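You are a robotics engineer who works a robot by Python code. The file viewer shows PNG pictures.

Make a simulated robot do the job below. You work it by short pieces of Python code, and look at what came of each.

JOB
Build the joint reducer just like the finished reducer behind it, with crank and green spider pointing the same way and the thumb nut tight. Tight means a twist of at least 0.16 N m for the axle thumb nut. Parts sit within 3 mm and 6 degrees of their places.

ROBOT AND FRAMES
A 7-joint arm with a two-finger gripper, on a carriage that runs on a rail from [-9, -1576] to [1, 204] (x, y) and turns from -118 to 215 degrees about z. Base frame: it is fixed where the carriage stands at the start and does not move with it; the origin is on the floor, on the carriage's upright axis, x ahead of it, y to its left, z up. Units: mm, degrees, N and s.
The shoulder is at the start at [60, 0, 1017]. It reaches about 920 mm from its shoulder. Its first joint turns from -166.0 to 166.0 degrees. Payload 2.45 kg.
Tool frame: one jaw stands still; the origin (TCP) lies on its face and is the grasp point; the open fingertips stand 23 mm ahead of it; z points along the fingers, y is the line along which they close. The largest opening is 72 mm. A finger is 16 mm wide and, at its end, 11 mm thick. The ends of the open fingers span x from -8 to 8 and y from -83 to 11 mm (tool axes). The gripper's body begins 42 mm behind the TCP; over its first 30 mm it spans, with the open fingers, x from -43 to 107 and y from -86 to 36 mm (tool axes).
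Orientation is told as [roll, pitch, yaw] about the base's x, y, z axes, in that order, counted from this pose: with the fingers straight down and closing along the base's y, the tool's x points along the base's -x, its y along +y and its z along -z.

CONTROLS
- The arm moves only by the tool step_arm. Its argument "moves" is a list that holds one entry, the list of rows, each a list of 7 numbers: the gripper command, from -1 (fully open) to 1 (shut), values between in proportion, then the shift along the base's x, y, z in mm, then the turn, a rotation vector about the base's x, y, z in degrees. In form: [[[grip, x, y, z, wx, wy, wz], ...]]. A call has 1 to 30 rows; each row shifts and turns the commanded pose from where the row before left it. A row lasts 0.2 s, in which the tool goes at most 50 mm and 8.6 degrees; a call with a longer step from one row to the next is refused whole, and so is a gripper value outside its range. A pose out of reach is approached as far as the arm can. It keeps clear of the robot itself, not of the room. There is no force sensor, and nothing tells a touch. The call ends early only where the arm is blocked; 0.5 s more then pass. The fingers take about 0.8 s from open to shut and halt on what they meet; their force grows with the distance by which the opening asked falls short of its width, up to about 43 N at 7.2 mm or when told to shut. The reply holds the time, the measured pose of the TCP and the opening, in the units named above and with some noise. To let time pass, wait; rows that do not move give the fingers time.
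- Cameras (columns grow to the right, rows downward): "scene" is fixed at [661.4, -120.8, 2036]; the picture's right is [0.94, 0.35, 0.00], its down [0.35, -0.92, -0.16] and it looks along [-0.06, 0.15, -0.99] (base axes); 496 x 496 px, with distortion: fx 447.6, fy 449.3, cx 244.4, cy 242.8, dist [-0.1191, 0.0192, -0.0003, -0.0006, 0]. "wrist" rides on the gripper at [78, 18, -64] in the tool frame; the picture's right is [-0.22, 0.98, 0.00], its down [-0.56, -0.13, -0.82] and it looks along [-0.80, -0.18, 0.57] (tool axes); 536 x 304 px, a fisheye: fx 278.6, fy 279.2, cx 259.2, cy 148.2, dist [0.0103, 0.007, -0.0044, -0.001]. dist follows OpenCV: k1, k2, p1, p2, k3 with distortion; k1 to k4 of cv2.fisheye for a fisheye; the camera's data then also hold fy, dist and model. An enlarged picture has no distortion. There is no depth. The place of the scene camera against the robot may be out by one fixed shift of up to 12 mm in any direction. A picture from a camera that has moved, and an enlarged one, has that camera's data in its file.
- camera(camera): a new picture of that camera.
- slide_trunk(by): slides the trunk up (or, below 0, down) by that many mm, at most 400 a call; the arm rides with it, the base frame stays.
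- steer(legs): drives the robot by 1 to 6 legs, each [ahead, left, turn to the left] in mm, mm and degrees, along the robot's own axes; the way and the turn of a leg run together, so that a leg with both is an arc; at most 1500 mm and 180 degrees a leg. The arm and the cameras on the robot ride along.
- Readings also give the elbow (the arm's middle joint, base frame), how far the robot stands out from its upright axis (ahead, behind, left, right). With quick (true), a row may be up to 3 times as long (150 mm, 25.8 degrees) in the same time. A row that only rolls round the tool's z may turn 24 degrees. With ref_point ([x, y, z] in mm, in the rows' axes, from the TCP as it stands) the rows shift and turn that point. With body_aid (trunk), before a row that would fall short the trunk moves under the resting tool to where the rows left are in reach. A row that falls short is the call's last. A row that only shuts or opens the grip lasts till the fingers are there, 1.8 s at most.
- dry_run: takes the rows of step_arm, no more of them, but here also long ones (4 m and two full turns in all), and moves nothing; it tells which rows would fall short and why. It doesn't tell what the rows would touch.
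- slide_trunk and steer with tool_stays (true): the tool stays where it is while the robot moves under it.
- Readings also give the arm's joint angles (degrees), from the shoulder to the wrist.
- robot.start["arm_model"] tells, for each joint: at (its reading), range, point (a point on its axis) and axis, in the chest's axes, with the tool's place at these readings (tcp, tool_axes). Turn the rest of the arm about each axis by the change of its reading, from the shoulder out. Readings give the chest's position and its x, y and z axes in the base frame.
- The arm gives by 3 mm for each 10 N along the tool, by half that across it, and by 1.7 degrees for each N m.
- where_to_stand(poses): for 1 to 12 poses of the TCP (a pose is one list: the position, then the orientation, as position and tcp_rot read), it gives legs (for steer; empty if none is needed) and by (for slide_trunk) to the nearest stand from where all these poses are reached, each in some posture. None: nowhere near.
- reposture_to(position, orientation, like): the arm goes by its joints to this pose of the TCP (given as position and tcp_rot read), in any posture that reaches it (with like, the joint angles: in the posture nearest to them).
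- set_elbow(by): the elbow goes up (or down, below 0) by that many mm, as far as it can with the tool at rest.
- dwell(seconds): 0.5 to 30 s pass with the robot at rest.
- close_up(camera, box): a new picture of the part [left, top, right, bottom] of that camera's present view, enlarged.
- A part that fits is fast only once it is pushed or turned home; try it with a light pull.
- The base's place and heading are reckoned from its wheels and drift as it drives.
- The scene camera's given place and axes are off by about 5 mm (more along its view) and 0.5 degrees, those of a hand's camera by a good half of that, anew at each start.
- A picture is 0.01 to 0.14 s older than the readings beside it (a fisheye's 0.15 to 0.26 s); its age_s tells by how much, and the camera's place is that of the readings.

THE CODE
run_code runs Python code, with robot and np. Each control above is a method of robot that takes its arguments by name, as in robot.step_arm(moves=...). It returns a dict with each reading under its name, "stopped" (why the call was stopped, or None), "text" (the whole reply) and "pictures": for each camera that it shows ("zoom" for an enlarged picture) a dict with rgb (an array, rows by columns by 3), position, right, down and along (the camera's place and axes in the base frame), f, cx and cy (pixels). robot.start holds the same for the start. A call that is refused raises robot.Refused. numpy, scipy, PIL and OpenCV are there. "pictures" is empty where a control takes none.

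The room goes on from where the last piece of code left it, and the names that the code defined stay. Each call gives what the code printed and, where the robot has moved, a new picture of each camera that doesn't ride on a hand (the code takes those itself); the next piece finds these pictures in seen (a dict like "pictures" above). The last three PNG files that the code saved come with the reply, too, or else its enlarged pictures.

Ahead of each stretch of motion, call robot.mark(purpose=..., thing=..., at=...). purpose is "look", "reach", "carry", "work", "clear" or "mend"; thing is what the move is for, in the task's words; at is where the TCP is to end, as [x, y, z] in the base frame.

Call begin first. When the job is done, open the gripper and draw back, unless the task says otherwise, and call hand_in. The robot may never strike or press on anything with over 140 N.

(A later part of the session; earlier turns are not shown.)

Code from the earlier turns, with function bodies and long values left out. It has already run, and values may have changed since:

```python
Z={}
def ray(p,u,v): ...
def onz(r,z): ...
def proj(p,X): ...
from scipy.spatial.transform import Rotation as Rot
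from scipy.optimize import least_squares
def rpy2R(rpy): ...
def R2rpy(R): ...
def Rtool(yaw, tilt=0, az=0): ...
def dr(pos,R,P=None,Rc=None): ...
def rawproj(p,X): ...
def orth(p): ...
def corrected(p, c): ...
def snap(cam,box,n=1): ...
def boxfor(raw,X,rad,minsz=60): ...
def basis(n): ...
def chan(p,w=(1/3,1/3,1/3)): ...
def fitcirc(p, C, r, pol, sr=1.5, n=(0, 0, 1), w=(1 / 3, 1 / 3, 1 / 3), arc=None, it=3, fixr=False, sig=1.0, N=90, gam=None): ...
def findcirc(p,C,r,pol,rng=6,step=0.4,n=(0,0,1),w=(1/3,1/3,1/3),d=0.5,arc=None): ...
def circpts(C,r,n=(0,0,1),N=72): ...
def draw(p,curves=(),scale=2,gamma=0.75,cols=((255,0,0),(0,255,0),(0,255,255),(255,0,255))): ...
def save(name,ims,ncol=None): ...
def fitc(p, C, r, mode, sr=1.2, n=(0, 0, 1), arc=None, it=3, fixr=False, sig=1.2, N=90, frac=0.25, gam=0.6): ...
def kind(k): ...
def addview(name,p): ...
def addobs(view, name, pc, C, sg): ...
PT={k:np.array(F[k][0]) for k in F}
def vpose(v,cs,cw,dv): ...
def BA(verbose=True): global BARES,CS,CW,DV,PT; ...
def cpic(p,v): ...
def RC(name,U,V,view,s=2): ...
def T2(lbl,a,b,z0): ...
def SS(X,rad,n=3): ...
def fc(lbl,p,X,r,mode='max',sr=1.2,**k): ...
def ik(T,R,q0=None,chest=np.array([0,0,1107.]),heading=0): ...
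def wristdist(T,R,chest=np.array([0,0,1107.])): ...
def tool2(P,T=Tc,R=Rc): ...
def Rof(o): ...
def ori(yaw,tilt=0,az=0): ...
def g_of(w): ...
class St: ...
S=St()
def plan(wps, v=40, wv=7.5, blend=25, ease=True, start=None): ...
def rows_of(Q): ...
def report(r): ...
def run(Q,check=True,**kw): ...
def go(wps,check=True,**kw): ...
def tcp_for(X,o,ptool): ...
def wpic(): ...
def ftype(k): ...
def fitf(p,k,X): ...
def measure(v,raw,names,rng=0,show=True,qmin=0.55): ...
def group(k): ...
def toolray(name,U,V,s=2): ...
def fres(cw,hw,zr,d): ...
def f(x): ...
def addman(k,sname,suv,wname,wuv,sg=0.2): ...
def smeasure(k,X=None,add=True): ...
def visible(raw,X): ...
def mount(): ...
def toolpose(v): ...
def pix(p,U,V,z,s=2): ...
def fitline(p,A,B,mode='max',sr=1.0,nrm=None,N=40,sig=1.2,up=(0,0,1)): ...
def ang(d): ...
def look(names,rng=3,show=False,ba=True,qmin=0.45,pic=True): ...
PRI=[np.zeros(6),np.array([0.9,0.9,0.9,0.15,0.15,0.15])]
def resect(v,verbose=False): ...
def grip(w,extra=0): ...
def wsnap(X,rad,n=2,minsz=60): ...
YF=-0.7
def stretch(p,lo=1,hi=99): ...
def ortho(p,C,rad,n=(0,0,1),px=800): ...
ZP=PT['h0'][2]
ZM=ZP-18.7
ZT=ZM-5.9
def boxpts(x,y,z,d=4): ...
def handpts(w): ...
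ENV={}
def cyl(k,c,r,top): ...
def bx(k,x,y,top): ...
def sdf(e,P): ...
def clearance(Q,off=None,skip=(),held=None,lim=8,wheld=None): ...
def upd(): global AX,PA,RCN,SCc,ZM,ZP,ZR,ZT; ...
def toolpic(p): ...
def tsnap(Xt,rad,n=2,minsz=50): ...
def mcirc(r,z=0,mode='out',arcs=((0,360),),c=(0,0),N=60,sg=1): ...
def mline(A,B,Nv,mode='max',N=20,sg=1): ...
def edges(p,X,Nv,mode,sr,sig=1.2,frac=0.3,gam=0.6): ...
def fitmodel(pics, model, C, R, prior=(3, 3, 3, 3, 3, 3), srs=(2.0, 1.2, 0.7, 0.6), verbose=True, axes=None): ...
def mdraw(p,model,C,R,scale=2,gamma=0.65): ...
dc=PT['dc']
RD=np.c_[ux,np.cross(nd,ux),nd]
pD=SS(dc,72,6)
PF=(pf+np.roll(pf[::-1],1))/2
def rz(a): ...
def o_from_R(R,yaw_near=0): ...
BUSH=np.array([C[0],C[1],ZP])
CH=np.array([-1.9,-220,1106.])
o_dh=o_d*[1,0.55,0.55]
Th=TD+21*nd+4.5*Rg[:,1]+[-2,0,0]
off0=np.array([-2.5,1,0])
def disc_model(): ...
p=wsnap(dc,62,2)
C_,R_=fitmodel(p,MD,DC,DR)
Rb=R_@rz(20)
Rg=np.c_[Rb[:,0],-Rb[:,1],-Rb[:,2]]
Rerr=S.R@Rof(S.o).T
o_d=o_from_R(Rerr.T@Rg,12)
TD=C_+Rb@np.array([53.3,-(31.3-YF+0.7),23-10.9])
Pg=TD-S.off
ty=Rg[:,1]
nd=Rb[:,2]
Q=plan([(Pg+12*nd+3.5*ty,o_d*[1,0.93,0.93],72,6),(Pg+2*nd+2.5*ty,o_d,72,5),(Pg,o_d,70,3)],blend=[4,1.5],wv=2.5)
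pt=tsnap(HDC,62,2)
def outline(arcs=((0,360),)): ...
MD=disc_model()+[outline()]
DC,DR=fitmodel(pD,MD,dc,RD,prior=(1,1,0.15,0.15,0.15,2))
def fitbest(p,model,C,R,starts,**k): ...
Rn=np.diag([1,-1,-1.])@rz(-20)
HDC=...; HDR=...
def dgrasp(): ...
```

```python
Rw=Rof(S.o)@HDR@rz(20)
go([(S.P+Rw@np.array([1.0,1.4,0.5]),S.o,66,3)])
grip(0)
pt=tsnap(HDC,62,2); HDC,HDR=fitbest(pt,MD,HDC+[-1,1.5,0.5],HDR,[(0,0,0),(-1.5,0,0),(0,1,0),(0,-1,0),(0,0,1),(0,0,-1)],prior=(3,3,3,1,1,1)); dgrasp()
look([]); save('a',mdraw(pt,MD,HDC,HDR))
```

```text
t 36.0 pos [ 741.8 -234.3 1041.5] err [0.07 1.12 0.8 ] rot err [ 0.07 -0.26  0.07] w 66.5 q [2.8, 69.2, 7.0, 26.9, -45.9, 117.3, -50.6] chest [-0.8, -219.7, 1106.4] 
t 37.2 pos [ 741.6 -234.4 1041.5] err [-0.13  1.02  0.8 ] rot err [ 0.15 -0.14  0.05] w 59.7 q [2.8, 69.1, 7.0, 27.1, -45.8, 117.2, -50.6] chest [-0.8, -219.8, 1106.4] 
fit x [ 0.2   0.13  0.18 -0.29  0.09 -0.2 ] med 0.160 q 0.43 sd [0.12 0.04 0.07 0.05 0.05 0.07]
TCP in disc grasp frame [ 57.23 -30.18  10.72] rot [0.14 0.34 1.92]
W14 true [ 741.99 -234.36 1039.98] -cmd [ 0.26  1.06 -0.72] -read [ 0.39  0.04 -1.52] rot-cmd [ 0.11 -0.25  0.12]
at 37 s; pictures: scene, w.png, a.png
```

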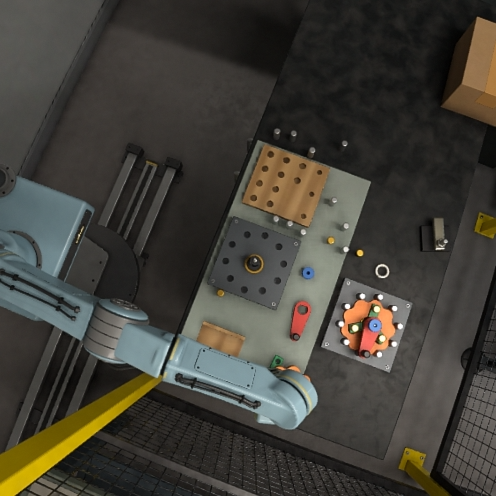

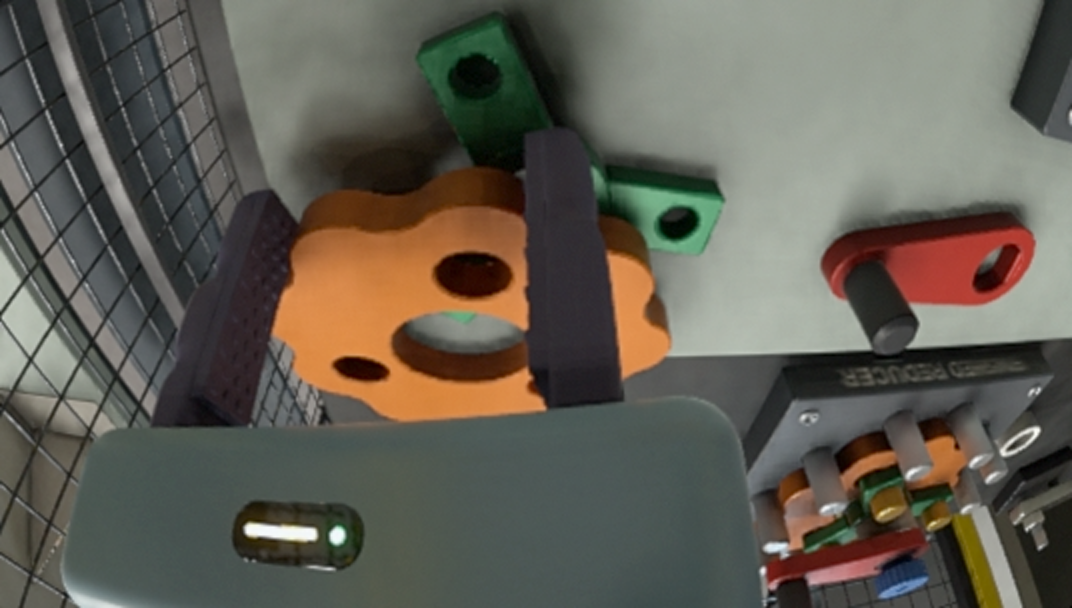

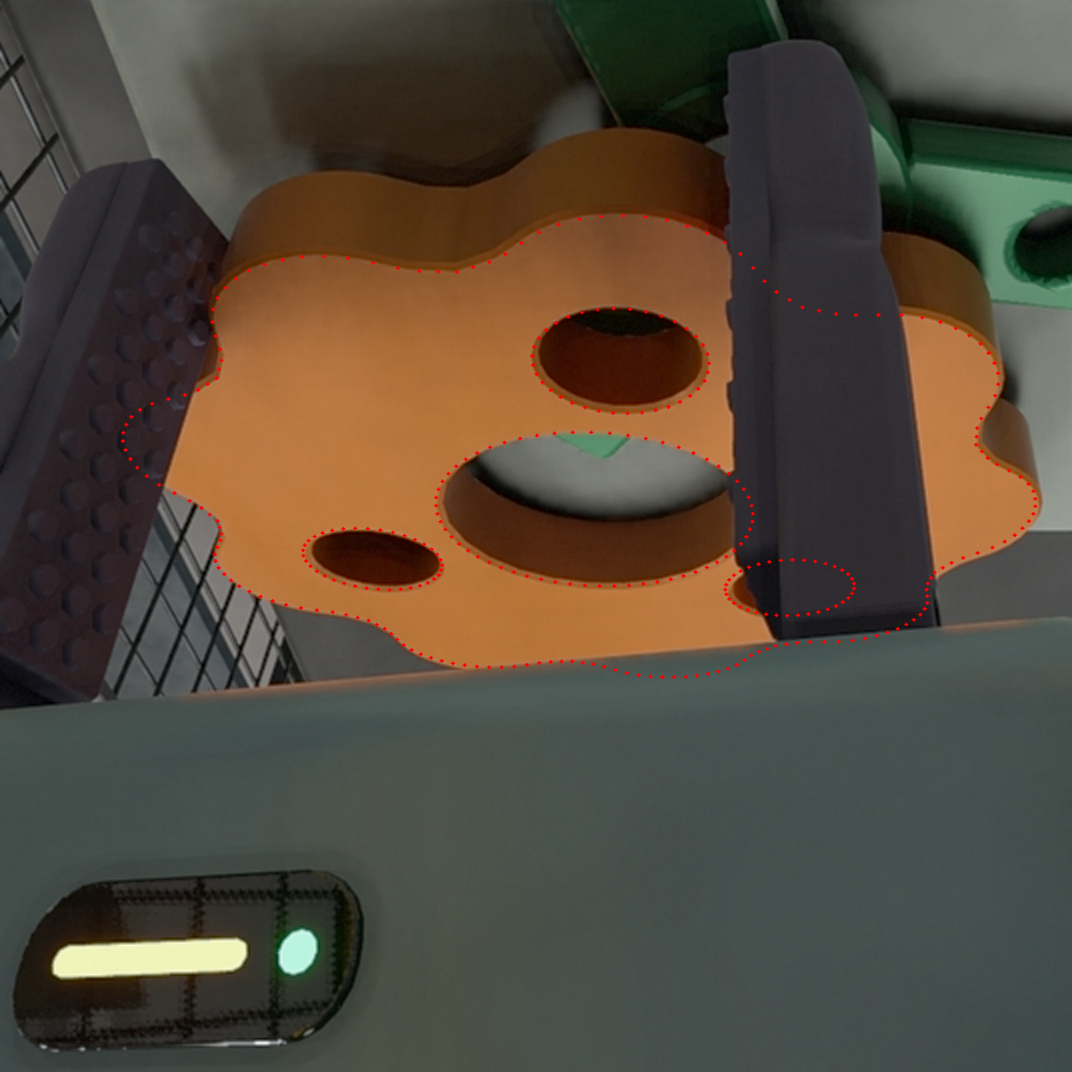

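```python
def dfit(starts=((0,0,0),(-1.5,0,0),(1.5,0,0),(0,1,0),(0,-1,0),(0,0,1),(0,0,-1)),pr=1.5):
    global HDC,HDR,pt
    pt=tsnap(HDC,62,2); HDC,HDR=fitbest(pt,MD,HDC,HDR,starts,prior=(3,3,3,pr,pr,pr)); 
    for i in range(2): HDC,HDR=fitmodel(pt,MD,HDC,HDR,srs=(1.2,0.8,0.6),verbose=i==1)
    dgrasp()
dfit()
r=robot.dwell(seconds=0.5); report(r); dfit(); save('a',mdraw(pt,MD,HDC,HDR))
```

```text
fit x [ 0.08  0.06  0.    0.12 -0.11 -0.14] med 0.143 q 0.48 sd [0.11 0.03 0.07 0.05 0.05 0.07]
fit x [-0.08  0.01 -0.09  0.02 -0.02  0.02] med 0.139 q 0.50 sd [0.11 0.03 0.07 0.05 0.05 0.07]
TCP in disc grasp frame [ 57.3  -30.22  10.86] rot [0.12 0.32 1.88]
t 37.7 pos [ 741.6 -234.3 1041.5] err [-0.13  1.12  0.8 ] rot err [ 0.15 -0.14  0.05] w 59.7 q [2.8, 69.1, 7.0, 27.1, -45.8, 117.2, -50.6] chest [-0.8, -219.8, 1106.4] 
fit x [-0.    0.02 -0.02  0.01 -0.01 -0.03] med 0.134 q 0.50 sd [0.1  0.03 0.06 0.05 0.05 0.07]
fit x [ 0.   -0.    0.01 -0.01  0.02  0.  ] med 0.111 q 0.54 sd [0.1  0.03 0.06 0.05 0.05 0.06]
TCP in disc grasp frame [ 57.13 -29.99  10.72] rot [-0.17 -0.13  1.72]
at 38 s; pictures: scene, a.png
```

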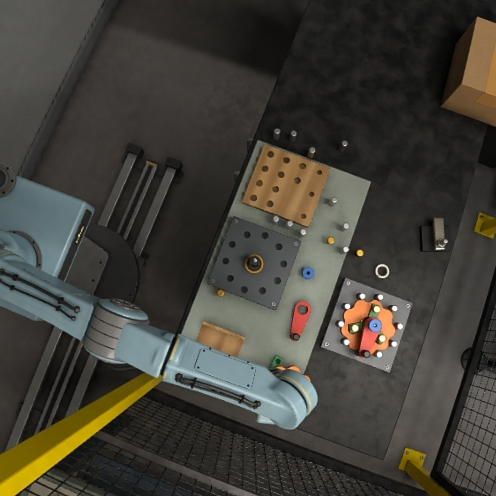

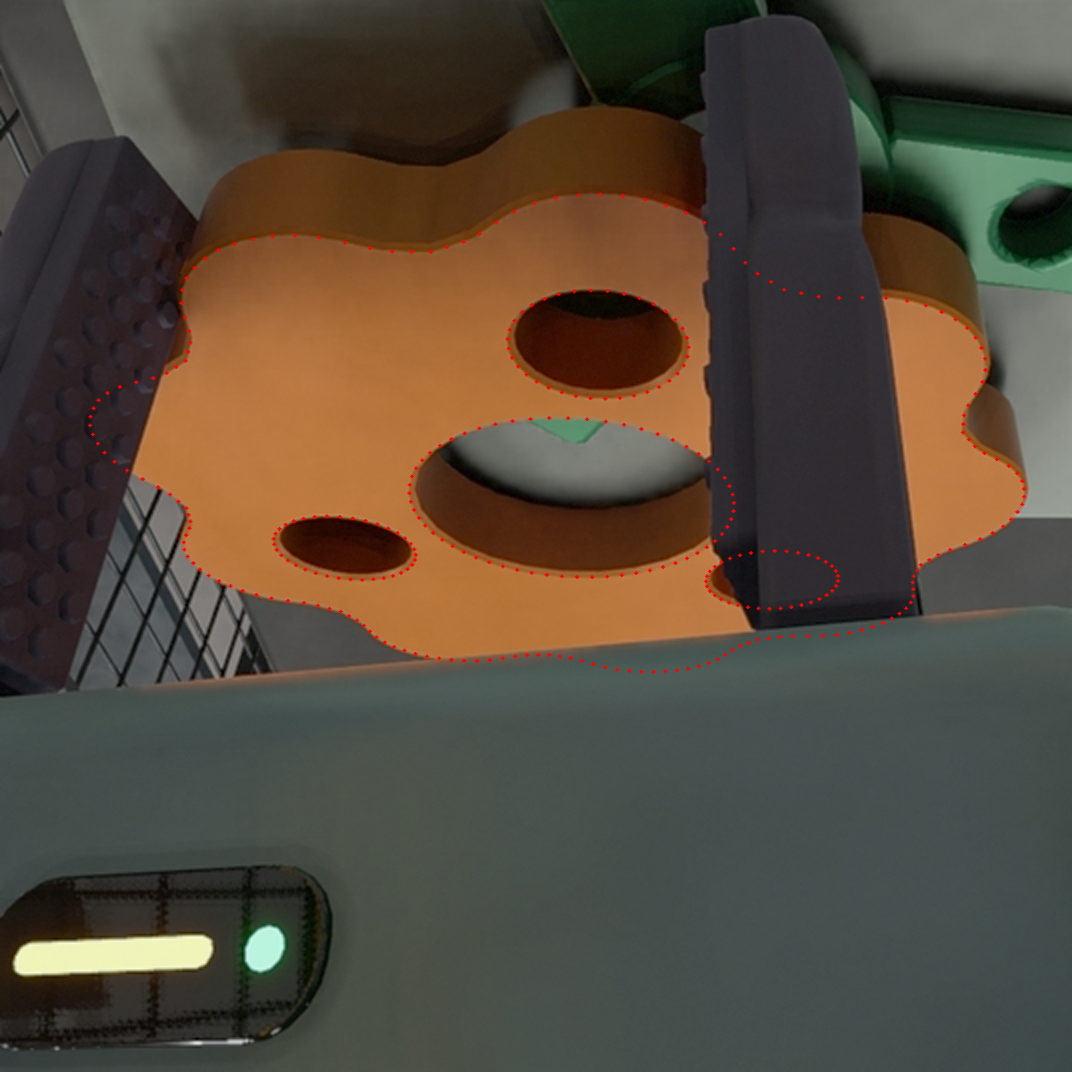

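```python
ENV.pop('disc')
robot.mark(purpose='carry',thing='orange cycloid disc',at=[float(BUSH[0]-58),float(BUSH[1]-24),float(ZP+24)])
go([(S.P+[-4,2,16],S.o*[1,0.25,0.25],0,5)],wv=2.5)
dfit(); look(['spA','spB','crh','knob'],rng=3); save('a',mdraw(pt,MD,HDC,HDR))
```

```text
t 39.2 pos [ 737.6 -231.3 1057.9] err [-0.13  2.12  1.2 ] rot err [ 0.08 -0.21 -0.02] w 0.0 q [5.3, 58.6, 11.3, 46.8, -37.7, 93.2, -36.3] chest [-0.5, -219.8, 1106.4] 
fit x [-2.9  -0.89 -1.26 -0.16 -0.22 -0.37] med 0.168 q 0.26 sd [0.17 0.05 0.1  0.06 0.07 0.11]
fit x [-3.62 -1.13 -1.8  -0.06 -0.04 -0.44] med 0.132 q 0.28 sd [0.16 0.04 0.09 0.06 0.07 0.09]
TCP in disc grasp frame [ 73.24 -28.89  18.75] rot [-0.41  0.11  3.35]
spA d4.8 r6.63 q0.61; spB d2.8 r6.68 q0.50; crh d1.9 r11.99 q0.70; knob d1.6 r5.65 q0.73
XspA d0.6 r7.31 q0.56; XspB d0.0 r8.48 q0.88; crh d0.4 r11.93 q0.69; knob d0.6 r5.61 q0.74
resect 2 res [0.1 0.1] sd [0.63 0.47 0.52 0.13 0.15 0.13]
W15 true [ 736.26 -233.63 1057.32] -cmd [-1.48 -0.22  0.62] -read [-1.34 -2.33 -0.58] rot-cmd [ 0.17 -0.2  -0.09]
at 39 s; pictures: scene, w.png, a.png
```

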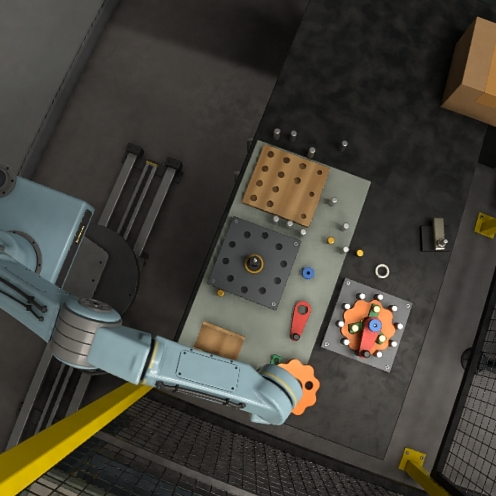

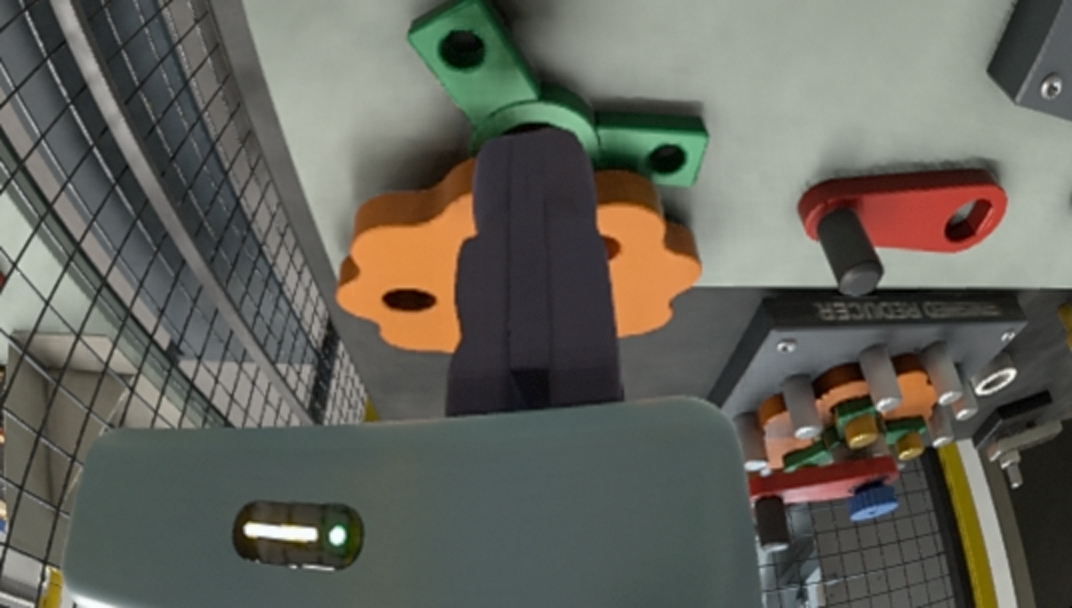

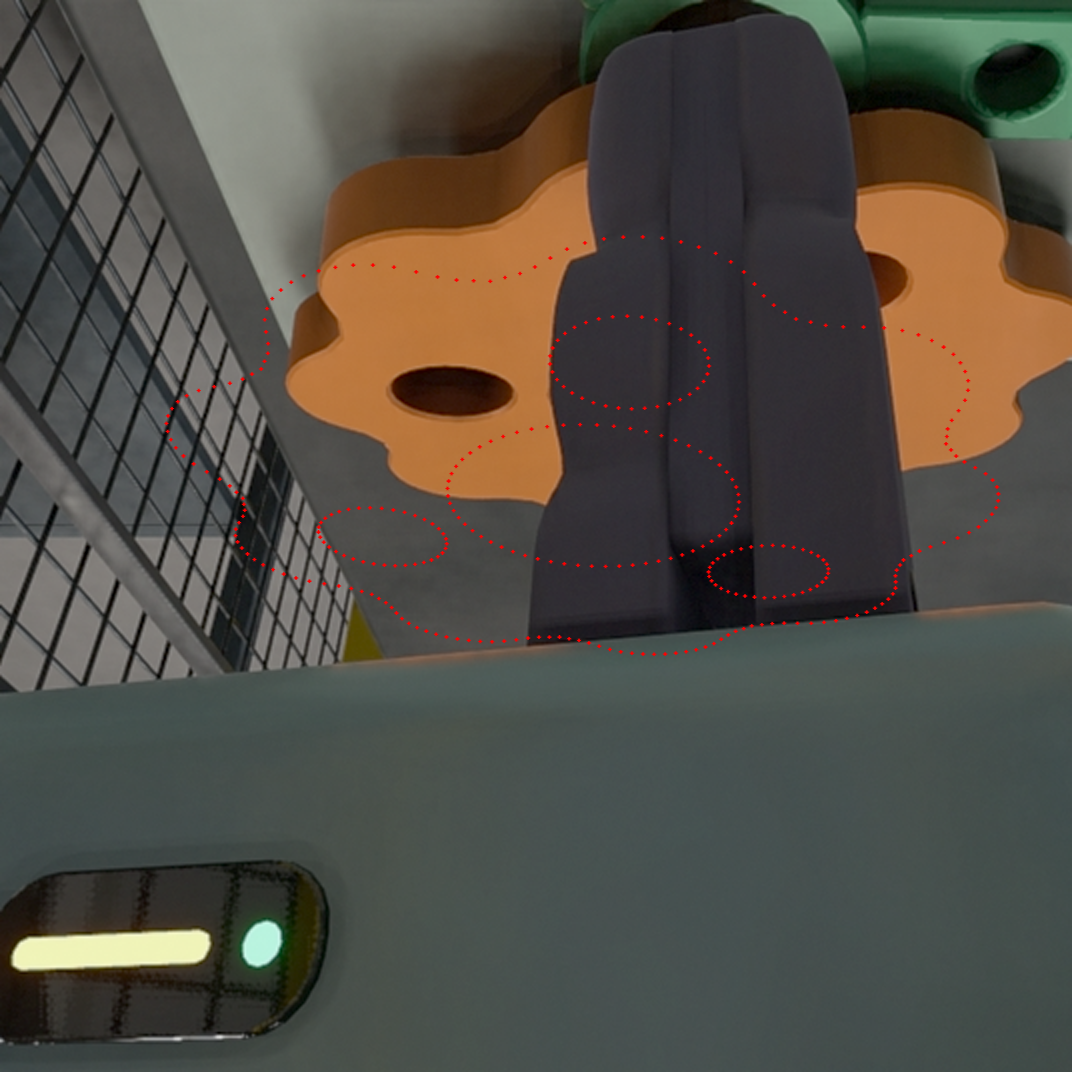

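```python
p=SS([815,-243,1014],85,4); Z['d2']=p; save('a',draw(p,gamma=0.8))
pw=cpic(snap('wrist',[160,60,360,190],3),S.v); Z['d2w']=pw; save('b',draw(pw))
```

```text
at 39 s; pictures: a.png, b.png
```

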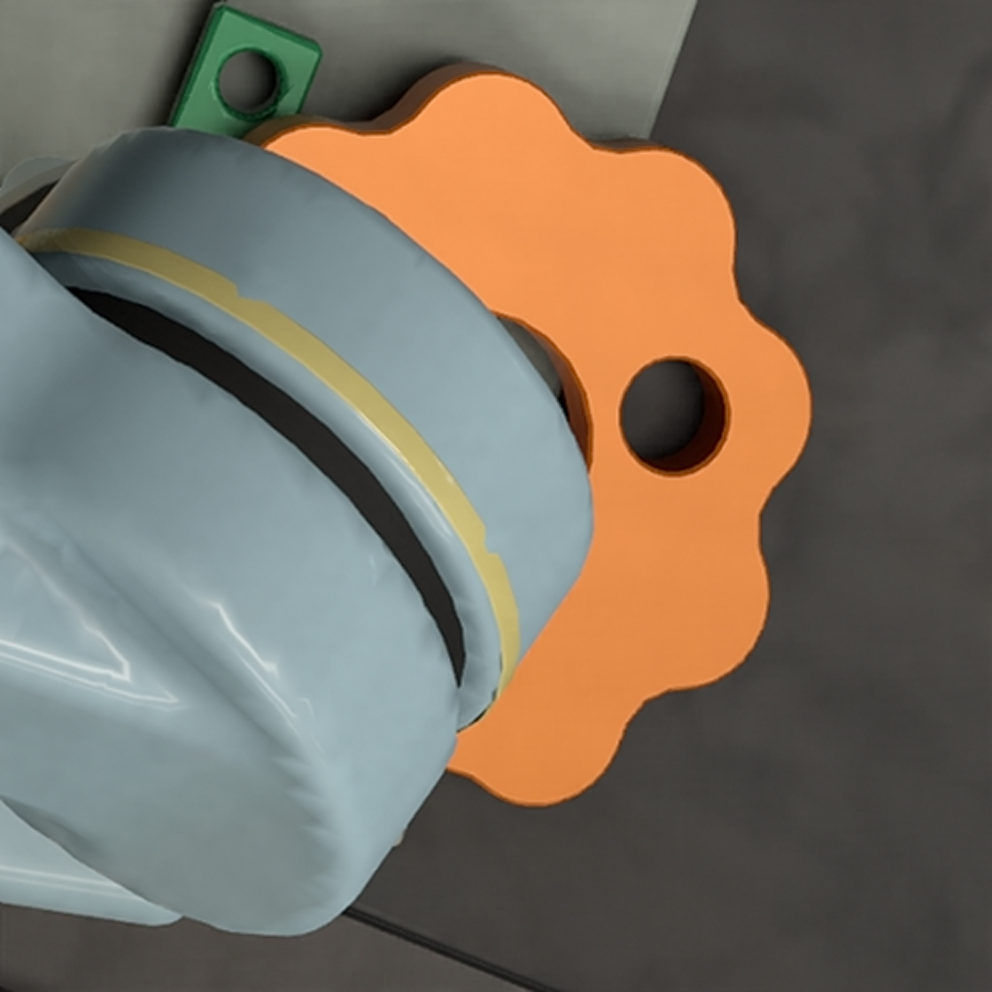

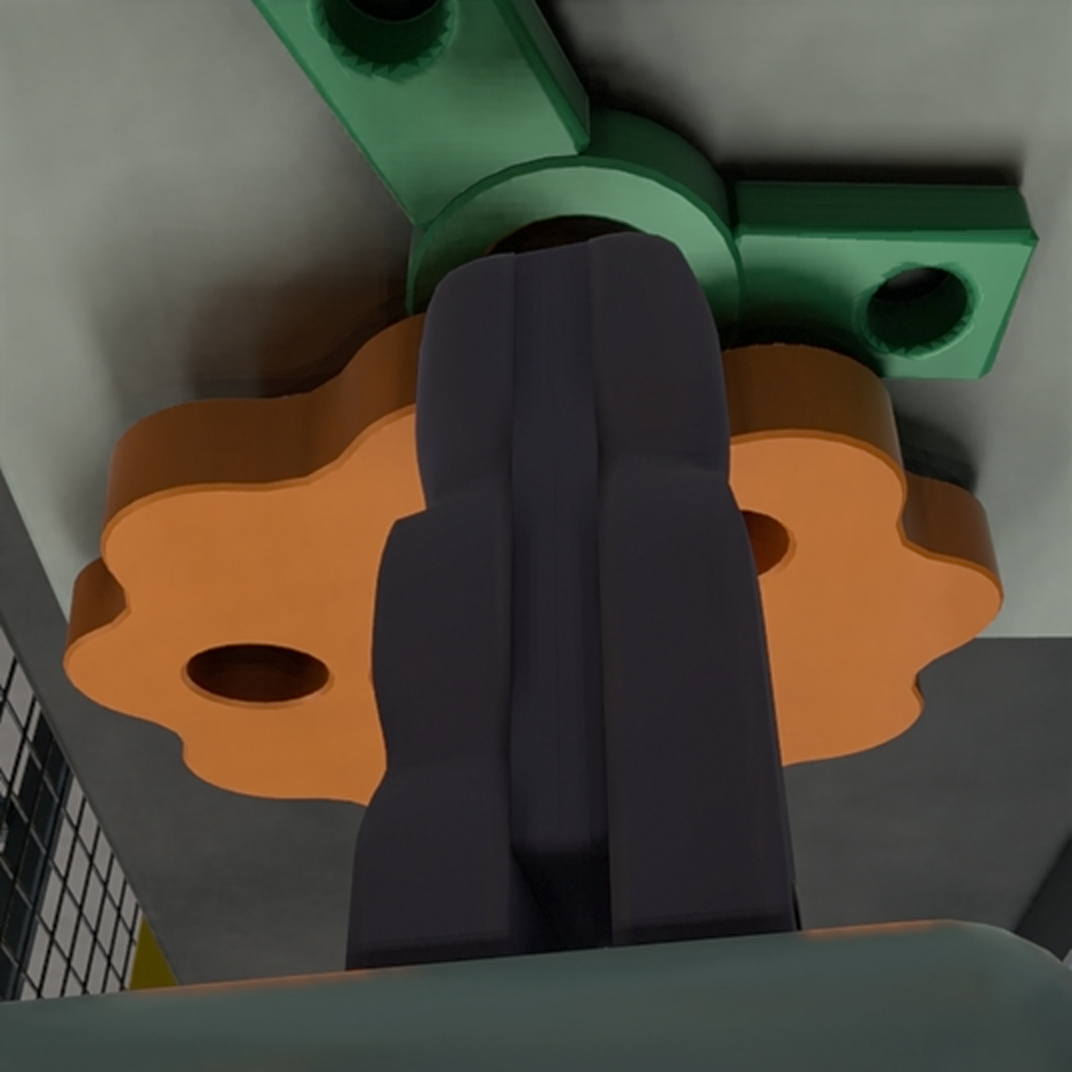

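```python
def nrm(t,az): return np.array([np.sin(np.radians(t))*np.cos(np.radians(az)),np.sin(np.radians(t))*np.sin(np.radians(az)),np.cos(np.radians(t))])
def Rn_(n,a):
    x=np.array([np.cos(np.radians(a)),np.sin(np.radians(a)),0]); x[2]=-(x[:2]@n[:2])/n[2]; x/=np.linalg.norm(x); return np.c_[x,np.cross(n,x),n]
# first guess from picked points: far hole (scene), left hole (wrist), right hole (wrist), lobe tips
def r2(p,U,V): return ray(p,(U+.5)/2-.5,(V+.5)/2-.5)
def f(x):
    R=Rn_(nrm(x[3],x[4]),x[5]); C=x[:3]; out=[]
    h=lambda a,r=36.47: C+R@np.array([r*np.cos(np.radians(a)),r*np.sin(np.radians(a)),0])
    for pic,uv,X in [(p,(675,416),h(240)),(p,(811,406),h(240,60.8)),(p,(492,72),h(320,60.8)),(p,(543,805),h(160,60.8)),(pw,(257,676),h(120)),(pw,(724,541),h(0))]:
        o,d=r2(pic,*uv); out+=list(np.cross(X-o,d))
    return np.r_[out,(x[3]-11)*0.1,x[4]*0.02]
o=least_squares(f,[815,-243,1014,11,0,146]); print(o.x,np.abs(o.fun).max())
DC,DR=fitbest([p,pw],MD,o.x[:3],Rn_(nrm(o.x[3],o.x[4]),o.x[5]),[(0,0,0),(0,0,1),(0,0,-1)],prior=(2,2,2,1.5,1.5,1.5))
print(DC,'tilt',np.degrees(np.arccos(DR[2,2])),'az',ang(DR[:,2]),'A dir',ang(DR[:,0]))
save('a',[mdraw(p,MD,DC,DR,scale=1),mdraw(pw,MD,DC,DR,scale=1)])
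C,r,e,q=fitc(p,PT['spB'],6.4,'out',sr=1.5); print(C-PT['spB'],r,q)
print('mat edge',pix(p,690,15,ZM),pix(p,652,130,ZM),'table edge',pix(p,370,918,ZT))
```

```text
[ 806.31 -236.4  1019.66    5.34   13.69  143.96] 0.8701678942950366
fit x [-0.17 -0.15 -0.42  1.09 -0.76 -0.43] med 0.127 q 0.40 sd [0.03 0.03 0.03 0.04 0.04 0.05]
[ 808.72 -236.95 1017.16] tilt 10.505634169158256 az 9.177362393222962 A dir 144.99602824128553
[-1.3  -1.15  0.  ] 7.543026309138376 0.25555555555555554
mat edge [ 823.19 -157.87 1000.08] [ 823.44 -178.54 1000.08] table edge [ 822.67 -319.34  994.18]
at 39 s; pictures: a.png
```

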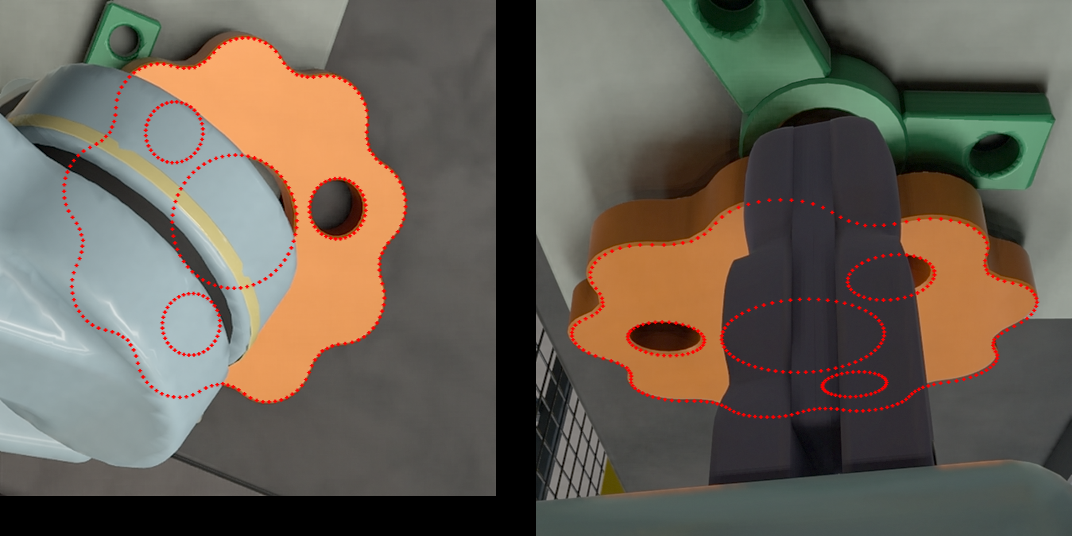

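```python
HD=12.1; MIS=16.0
def disc_grasp(DC,DR,depth=4.3,gap=0.4):
    Rb=DR@rz(60)            # x: toward the valley between holes A and C
    u,v,n=Rb.T; m=np.radians(MIS)
    z=-(n*np.cos(m)+u*np.sin(m)); y=-(u*np.cos(m)-n*np.sin(m)); x=np.cross(y,z); R=np.c_[x,y,z]
    c=DC+u*(19.65-gap)-n*0.6
    return c-R@np.array([0,YF,23-depth]),R
Tg,Rg=disc_grasp(DC,DR); o_d=o_from_R(Rg,-65); print(Tg,o_d,wristdist(Tg,Rg,CH))
o_h=o_d+ori(0,3,10); Th=Tg+[0,0,23]+5*Rg[:,1]+[-2,0,0]; print(wristdist(Th,Rof(o_h),CH))
Fp,Bp=handpts(48); W=Fp@Rg.T+Tg; print('lowest',W[W[:,2].argmin()])
robot.mark(purpose='mend',thing='orange cycloid disc',at=[float(x) for x in Tg])
off0=np.array([-1.5,0.3,0.3])
go([((S.P+Th)/2+[0,0,7],(S.o+o_h)/2,30),(Th-off0,o_h,48)],v=25,wv=8)
look(['t1','t3'],rng=2)
p=SS(DC,80,3); pw=wsnap(DC,62,2); C_,R_=fitbest(pw,MD,DC,DR,[(0,0,0),(1.5,0,0),(-1.5,0,0),(0,1.5,0),(0,-1.5,0),(0,0,1),(0,0,-1)],prior=(3,3,3,1,1,1)); print(C_-DC,Rot.from_matrix(R_@DR.T).as_rotvec(degrees=True))
save('a',mdraw(pw,MD,C_,R_))
```

```text
[ 790.84 -246.59 1038.59] [-64.93   4.1    5.16] 729.8441919563315
726.967203773508
lowest [ 742.03 -276.76 1009.2 ]
t 42.1 pos [ 795.4 -242.8 1063.5] err [0.55 1.99 1.69] rot err [-0.05 -0.24 -0.14] w 47.2 q [3.7, 67.7, 0.6, 25.8, -23.2, 95.3, 32.4] chest [-0.7, -219.8, 1106.4] 


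W16 true [ 796.63 -243.52 1063.45] -cmd [1.78 1.27 1.64] -read [ 1.23 -0.72 -0.05] rot-cmd [ 0.03 -0.17 -0.13]
fit x [-0. -0. -0. -0. -0.  0.] med 0.080 q 0.53 sd [0.05 0.03 0.07 0.07 0.07 0.05]
[0.94 0.55 2.19] [-0.37  0.56  0.03]
at 42 s; pictures: scene, w.png, a.png
```

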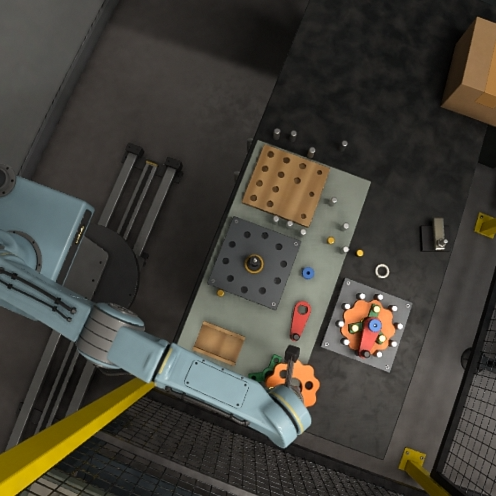

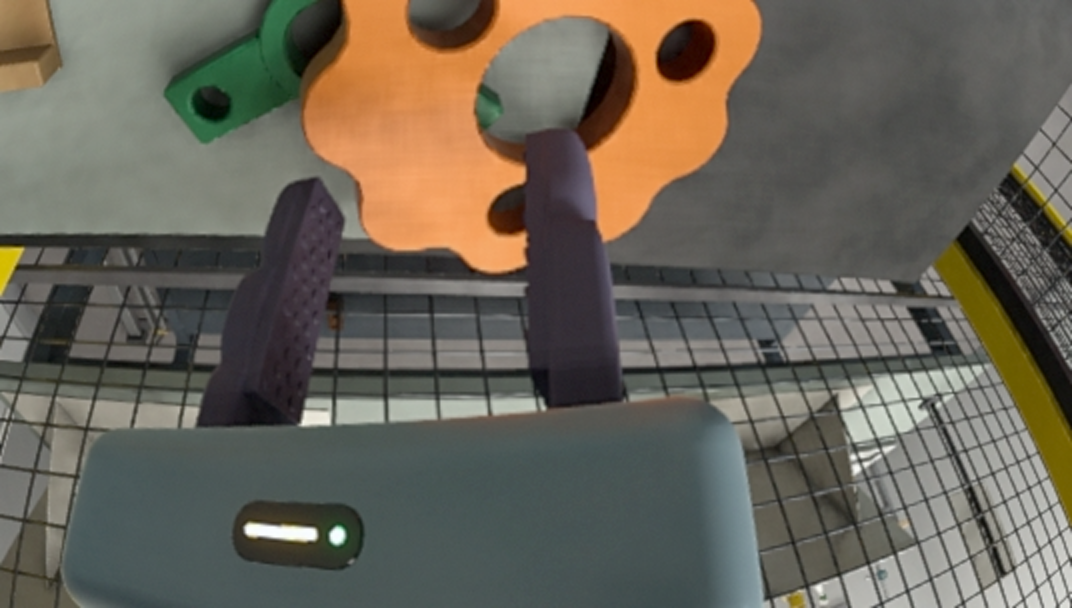

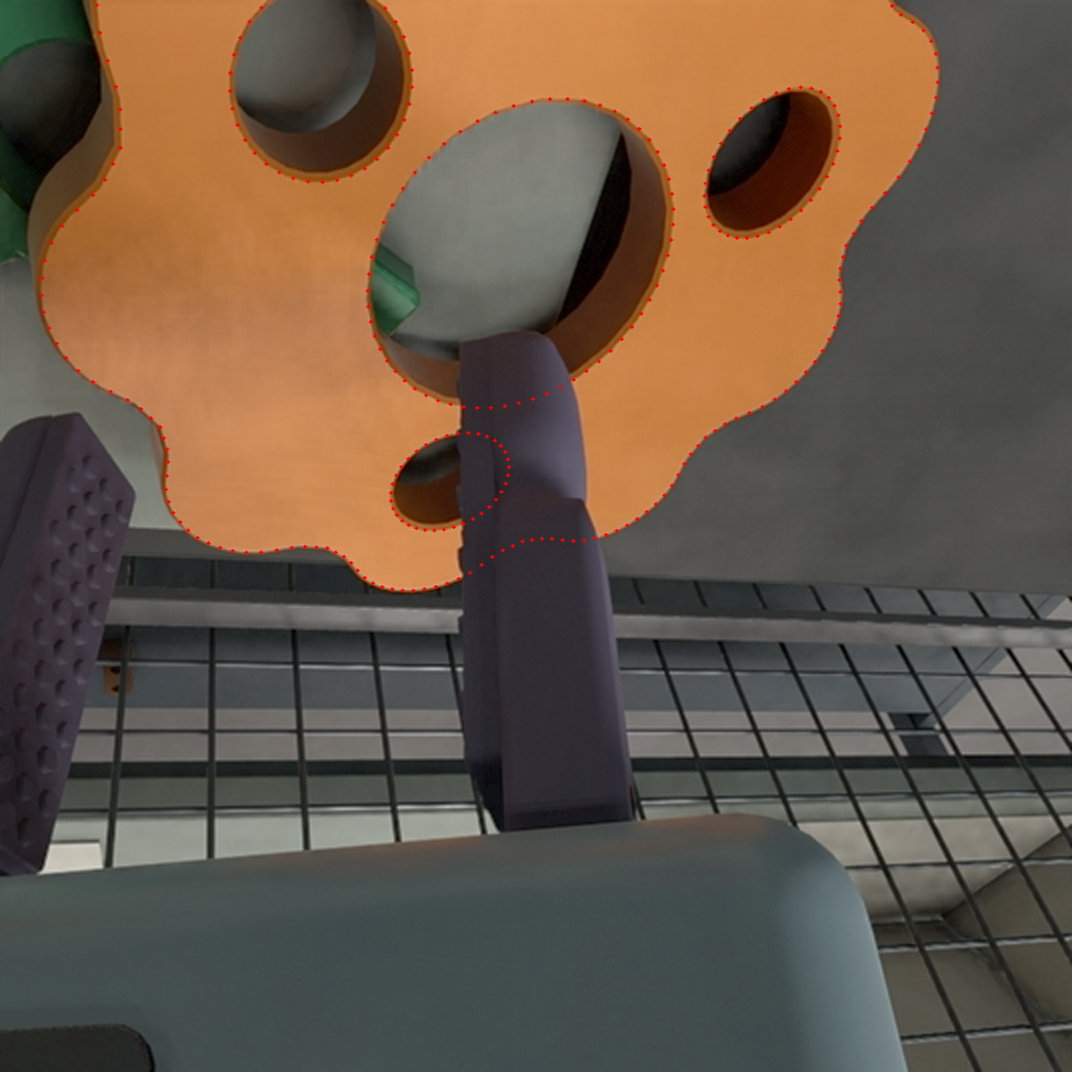

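```python
MIS=16.5; Tg,Rg=disc_grasp(C_,R_,depth=4.8); Rerr=S.R@Rof(S.o).T; o_d=o_from_R(Rerr.T@Rg,-65); Pg=Tg-S.off; ty=Rg[:,1]; print(o_d,wristdist(Pg,Rof(o_d),CH))
Q=plan([(Pg+3.5*ty+[0,0,8],o_d+ori(0,0.8,10),48,7),(Pg+2.0*ty+[0,0,1.5],o_d,46,4),(Pg,o_d,44,2.5)],blend=[3,1],wv=2); print(len(Q)); run(Q)
HDC=Rg.T@(C_-Tg); HDR=Rg.T@R_
def dgrasp():
    Rb=HDR@rz(60); tip=Rb.T@(np.array([0,YF,23])-HDC); z=Rb.T@np.array([0,0,1.]); c=tip-z*((tip[2]+0.6)/z[2])
    print('fixed face at rim level',c,'tip',tip,'lean %.2f roll %.2f yaw %.2f'%(np.degrees(np.arctan2(-z[0],-z[2])),np.degrees(np.arcsin(z[1])),np.degrees(np.arcsin((Rb.T@np.array([0,1,0.]))[1]))))
dfit(); look([]); save('a',mdraw(pt,MD,HDC,HDR))
```

```text
[-64.8    3.81   4.99] 730.0991082087827
7
t 43.8 pos [ 791.  -246.8 1040.5] err [0.9  0.4  1.63] rot err [ 0.2  -0.16 -0.05] w 44.7 q [3.6, 70.3, -0.3, 23.9, -24.6, 98.7, 30.5] chest [-0.8, -219.8, 1106.4] 
fit x [ 0.02 -0.02  0.03  0.03 -0.03 -0.  ] med 0.116 q 0.45 sd [0.05 0.03 0.06 0.07 0.07 0.05]
fit x [ 0.    0.    0.01  0.01  0.   -0.01] med 0.111 q 0.45 sd [0.05 0.03 0.06 0.07 0.07 0.05]
fixed face at rim level [19.56  0.44 -0.6 ] tip [18.5   0.44 -4.13] lean 16.67 roll -0.00 yaw -0.26
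W17 true [ 791.81 -246.56 1039.89] -cmd [1.7  0.64 1.03] -read [ 0.81  0.24 -0.61] rot-cmd [ 0.07 -0.22  0.02]
at 44 s; pictures: scene, w.png, a.png
```

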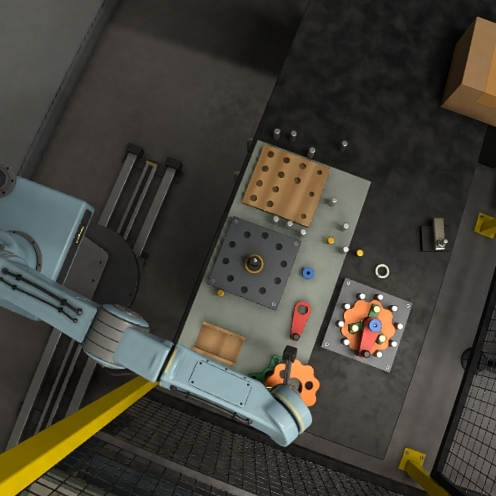

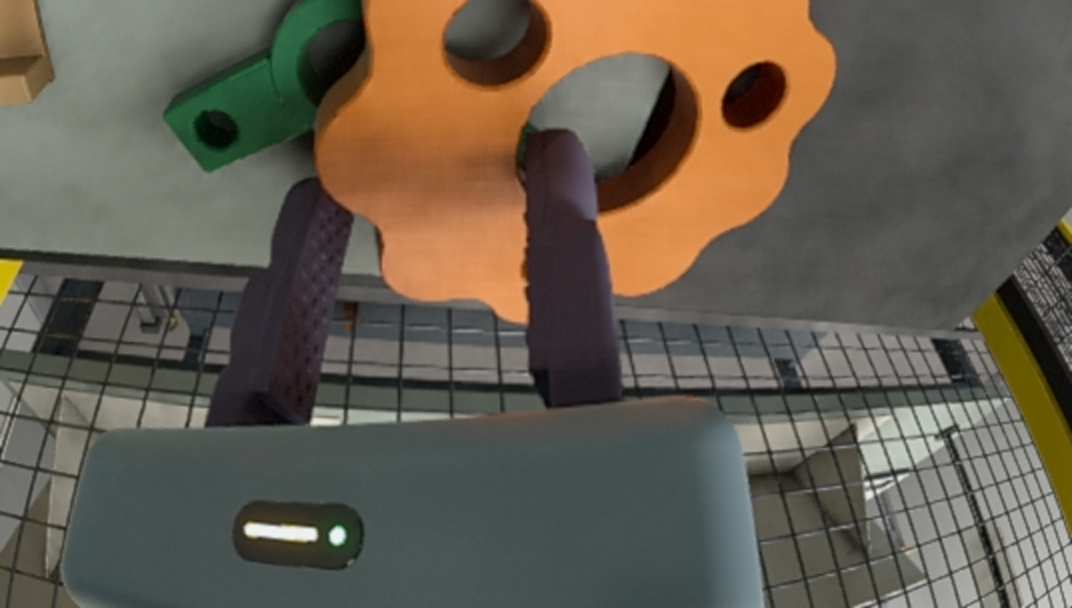

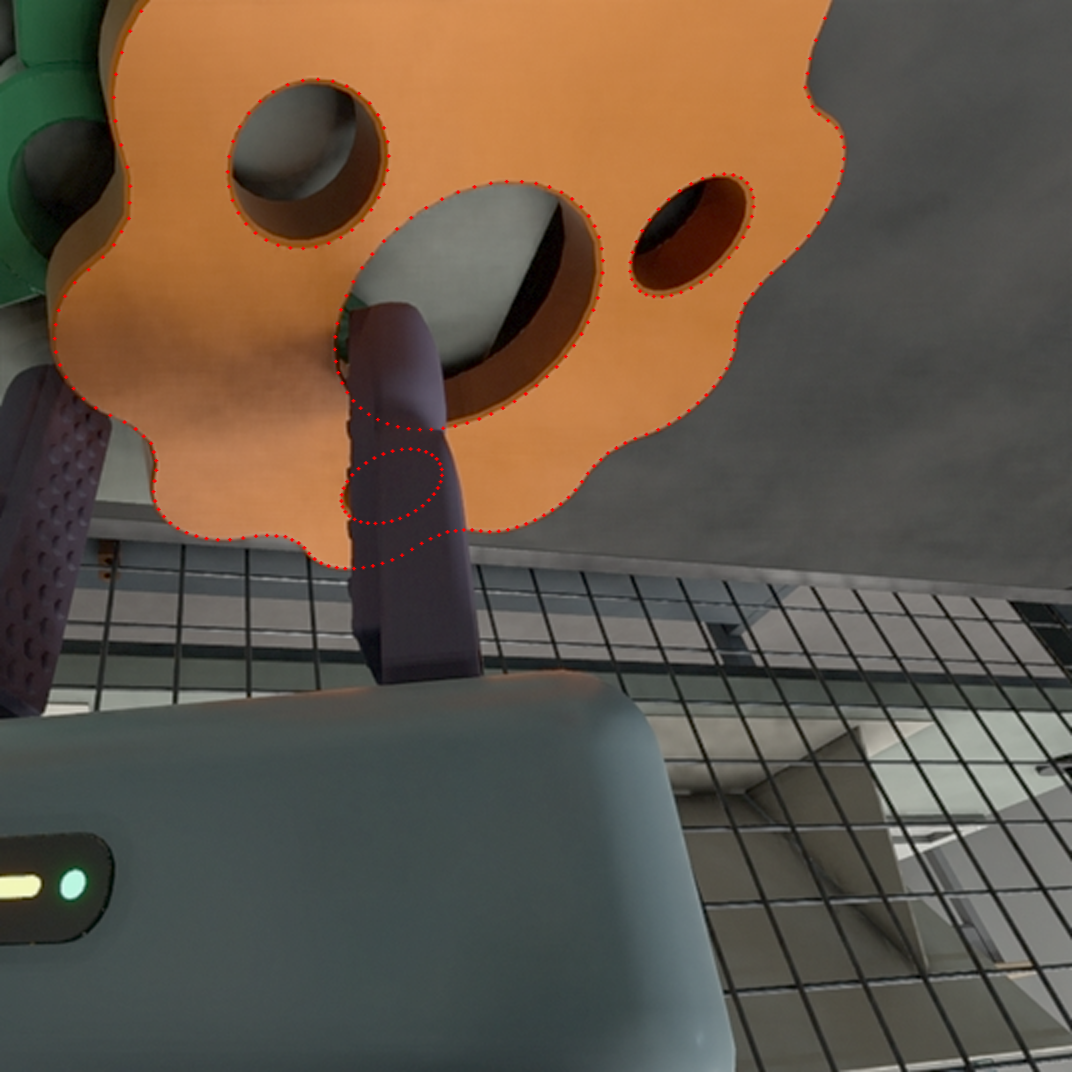

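```python
go([(S.P+Rof(S.o)[:,2]*1.2,S.o,41,3)]); HDC=HDC-[0,0,1.2]
grip(0); dfit(); save('a',mdraw(pt,MD,HDC,HDR))
```

```text
t 44.6 pos [ 791.2 -246.7 1038.5] err [1.02 0.4  0.82] rot err [ 0.06 -0.33 -0.05] w 40.8 q [3.6, 70.2, -0.2, 24.3, -24.4, 98.2, 30.7] chest [-0.8, -219.8, 1106.4] 
t 45.8 pos [ 791.3 -246.8 1038.3] err [1.12 0.3  0.62] rot err [ 0.06 -0.33 -0.05] w 36.8 q [3.6, 70.2, -0.2, 24.4, -24.4, 98.1, 30.8] chest [-0.8, -219.8, 1106.4] 
fit x [-0.09  0.02 -0.02  0.14  0.35  0.03] med 0.114 q 0.43 sd [0.05 0.03 0.06 0.07 0.07 0.05]
fit x [-0.01  0.01  0.   -0.    0.   -0.01] med 0.113 q 0.43 sd [0.05 0.03 0.06 0.07 0.07 0.05]
fixed face at rim level [20.84 -0.64 -0.6 ] tip [19.14 -0.64 -6.29] lean 16.62 roll 0.03 yaw -0.10
at 46 s; pictures: scene, a.png
```

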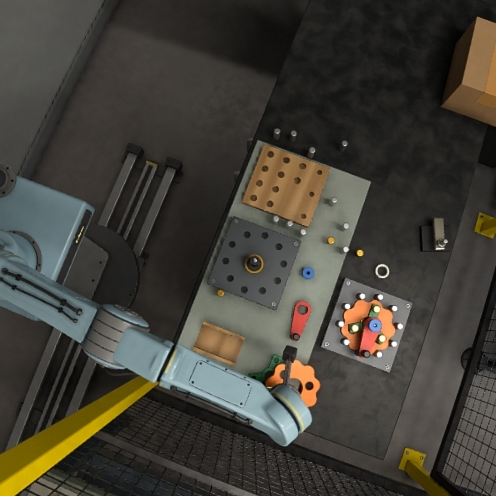

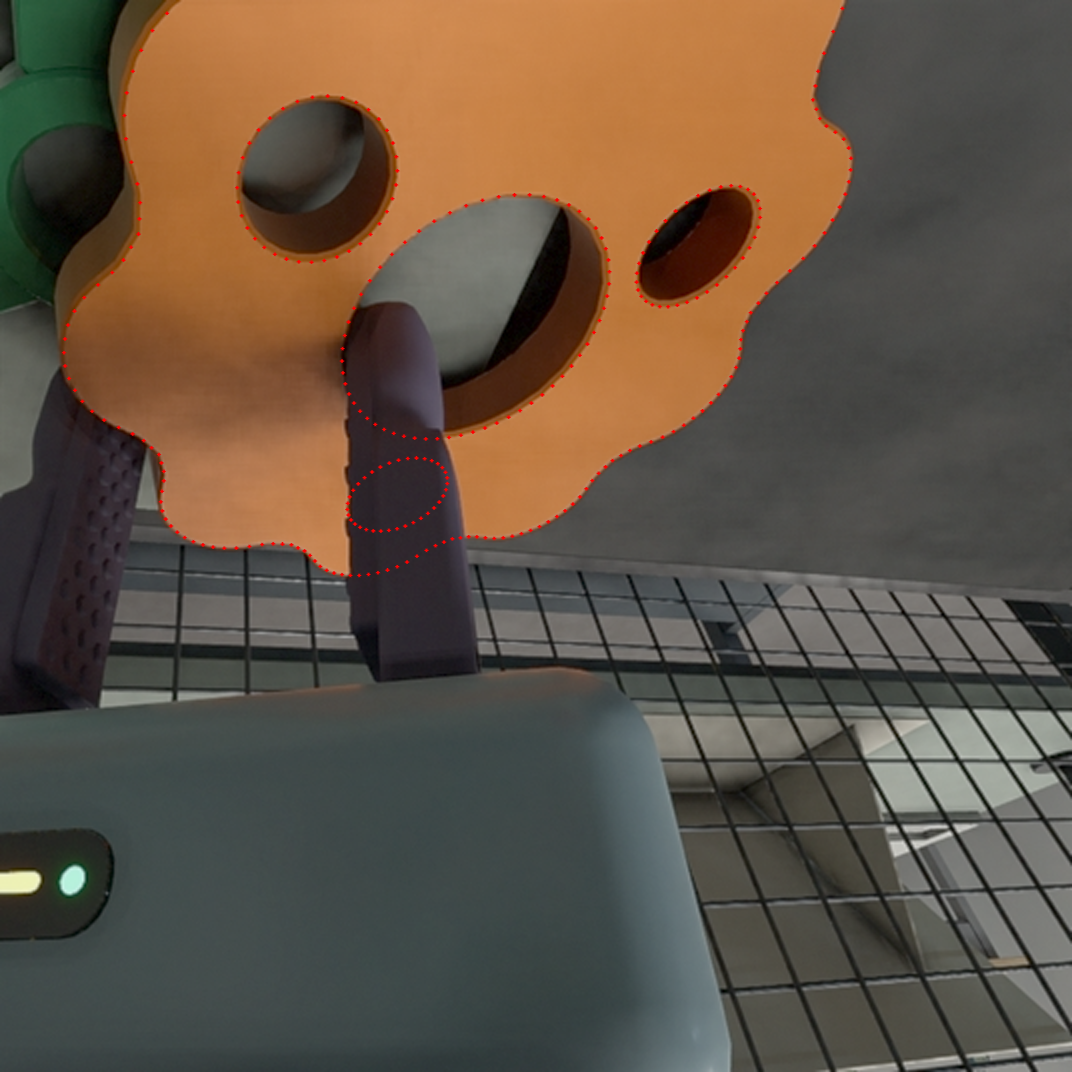

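```python
def level_o(HR,ayaw,near):
    # tool orientation that makes the held part level, its x axis at the heading ayaw
    return o_from_R(rz(ayaw)@HR.T,near)
o_l=level_o(HDR,145,-65); print(o_l)
robot.mark(purpose='carry',thing='orange cycloid disc',at=[float(BUSH[0]),float(BUSH[1]-25),float(ZP+38)])
go([(S.P+[-2,0,18],S.o*0.4+o_l*0.6,0,5)],wv=2)
dfit(); look([]); save('a',mdraw(pt,MD,HDC,HDR))
```

```text
[-64.9   15.07   6.99]
t 47.1 pos [ 788.  -245.2 1057.3] err [-0.18  1.9   1.62] rot err [0.08 0.04 0.15] w 36.8 q [4.9, 61.0, 2.9, 41.8, -18.0, 79.4, 37.4] chest [-0.7, -219.8, 1106.4] 
fit x [-0.04  0.04 -0.02  0.02  0.07 -0.03] med 0.153 q 0.39 sd [0.05 0.04 0.07 0.07 0.07 0.05]
fit x [-0.01  0.   -0.01  0.    0.   -0.  ] med 0.152 q 0.40 sd [0.05 0.04 0.07 0.07 0.07 0.05]
fixed face at rim level [20.81 -0.68 -0.6 ] tip [19.14 -0.68 -6.18] lean 16.60 roll 0.03 yaw -0.17
W18 true [ 787.5  -246.13 1056.27] -cmd [-0.68  0.97  0.59] -read [-0.5  -0.93 -1.03] rot-cmd [ 0.03  0.07 -0.06]
at 47 s; pictures: scene, w.png, a.png
```

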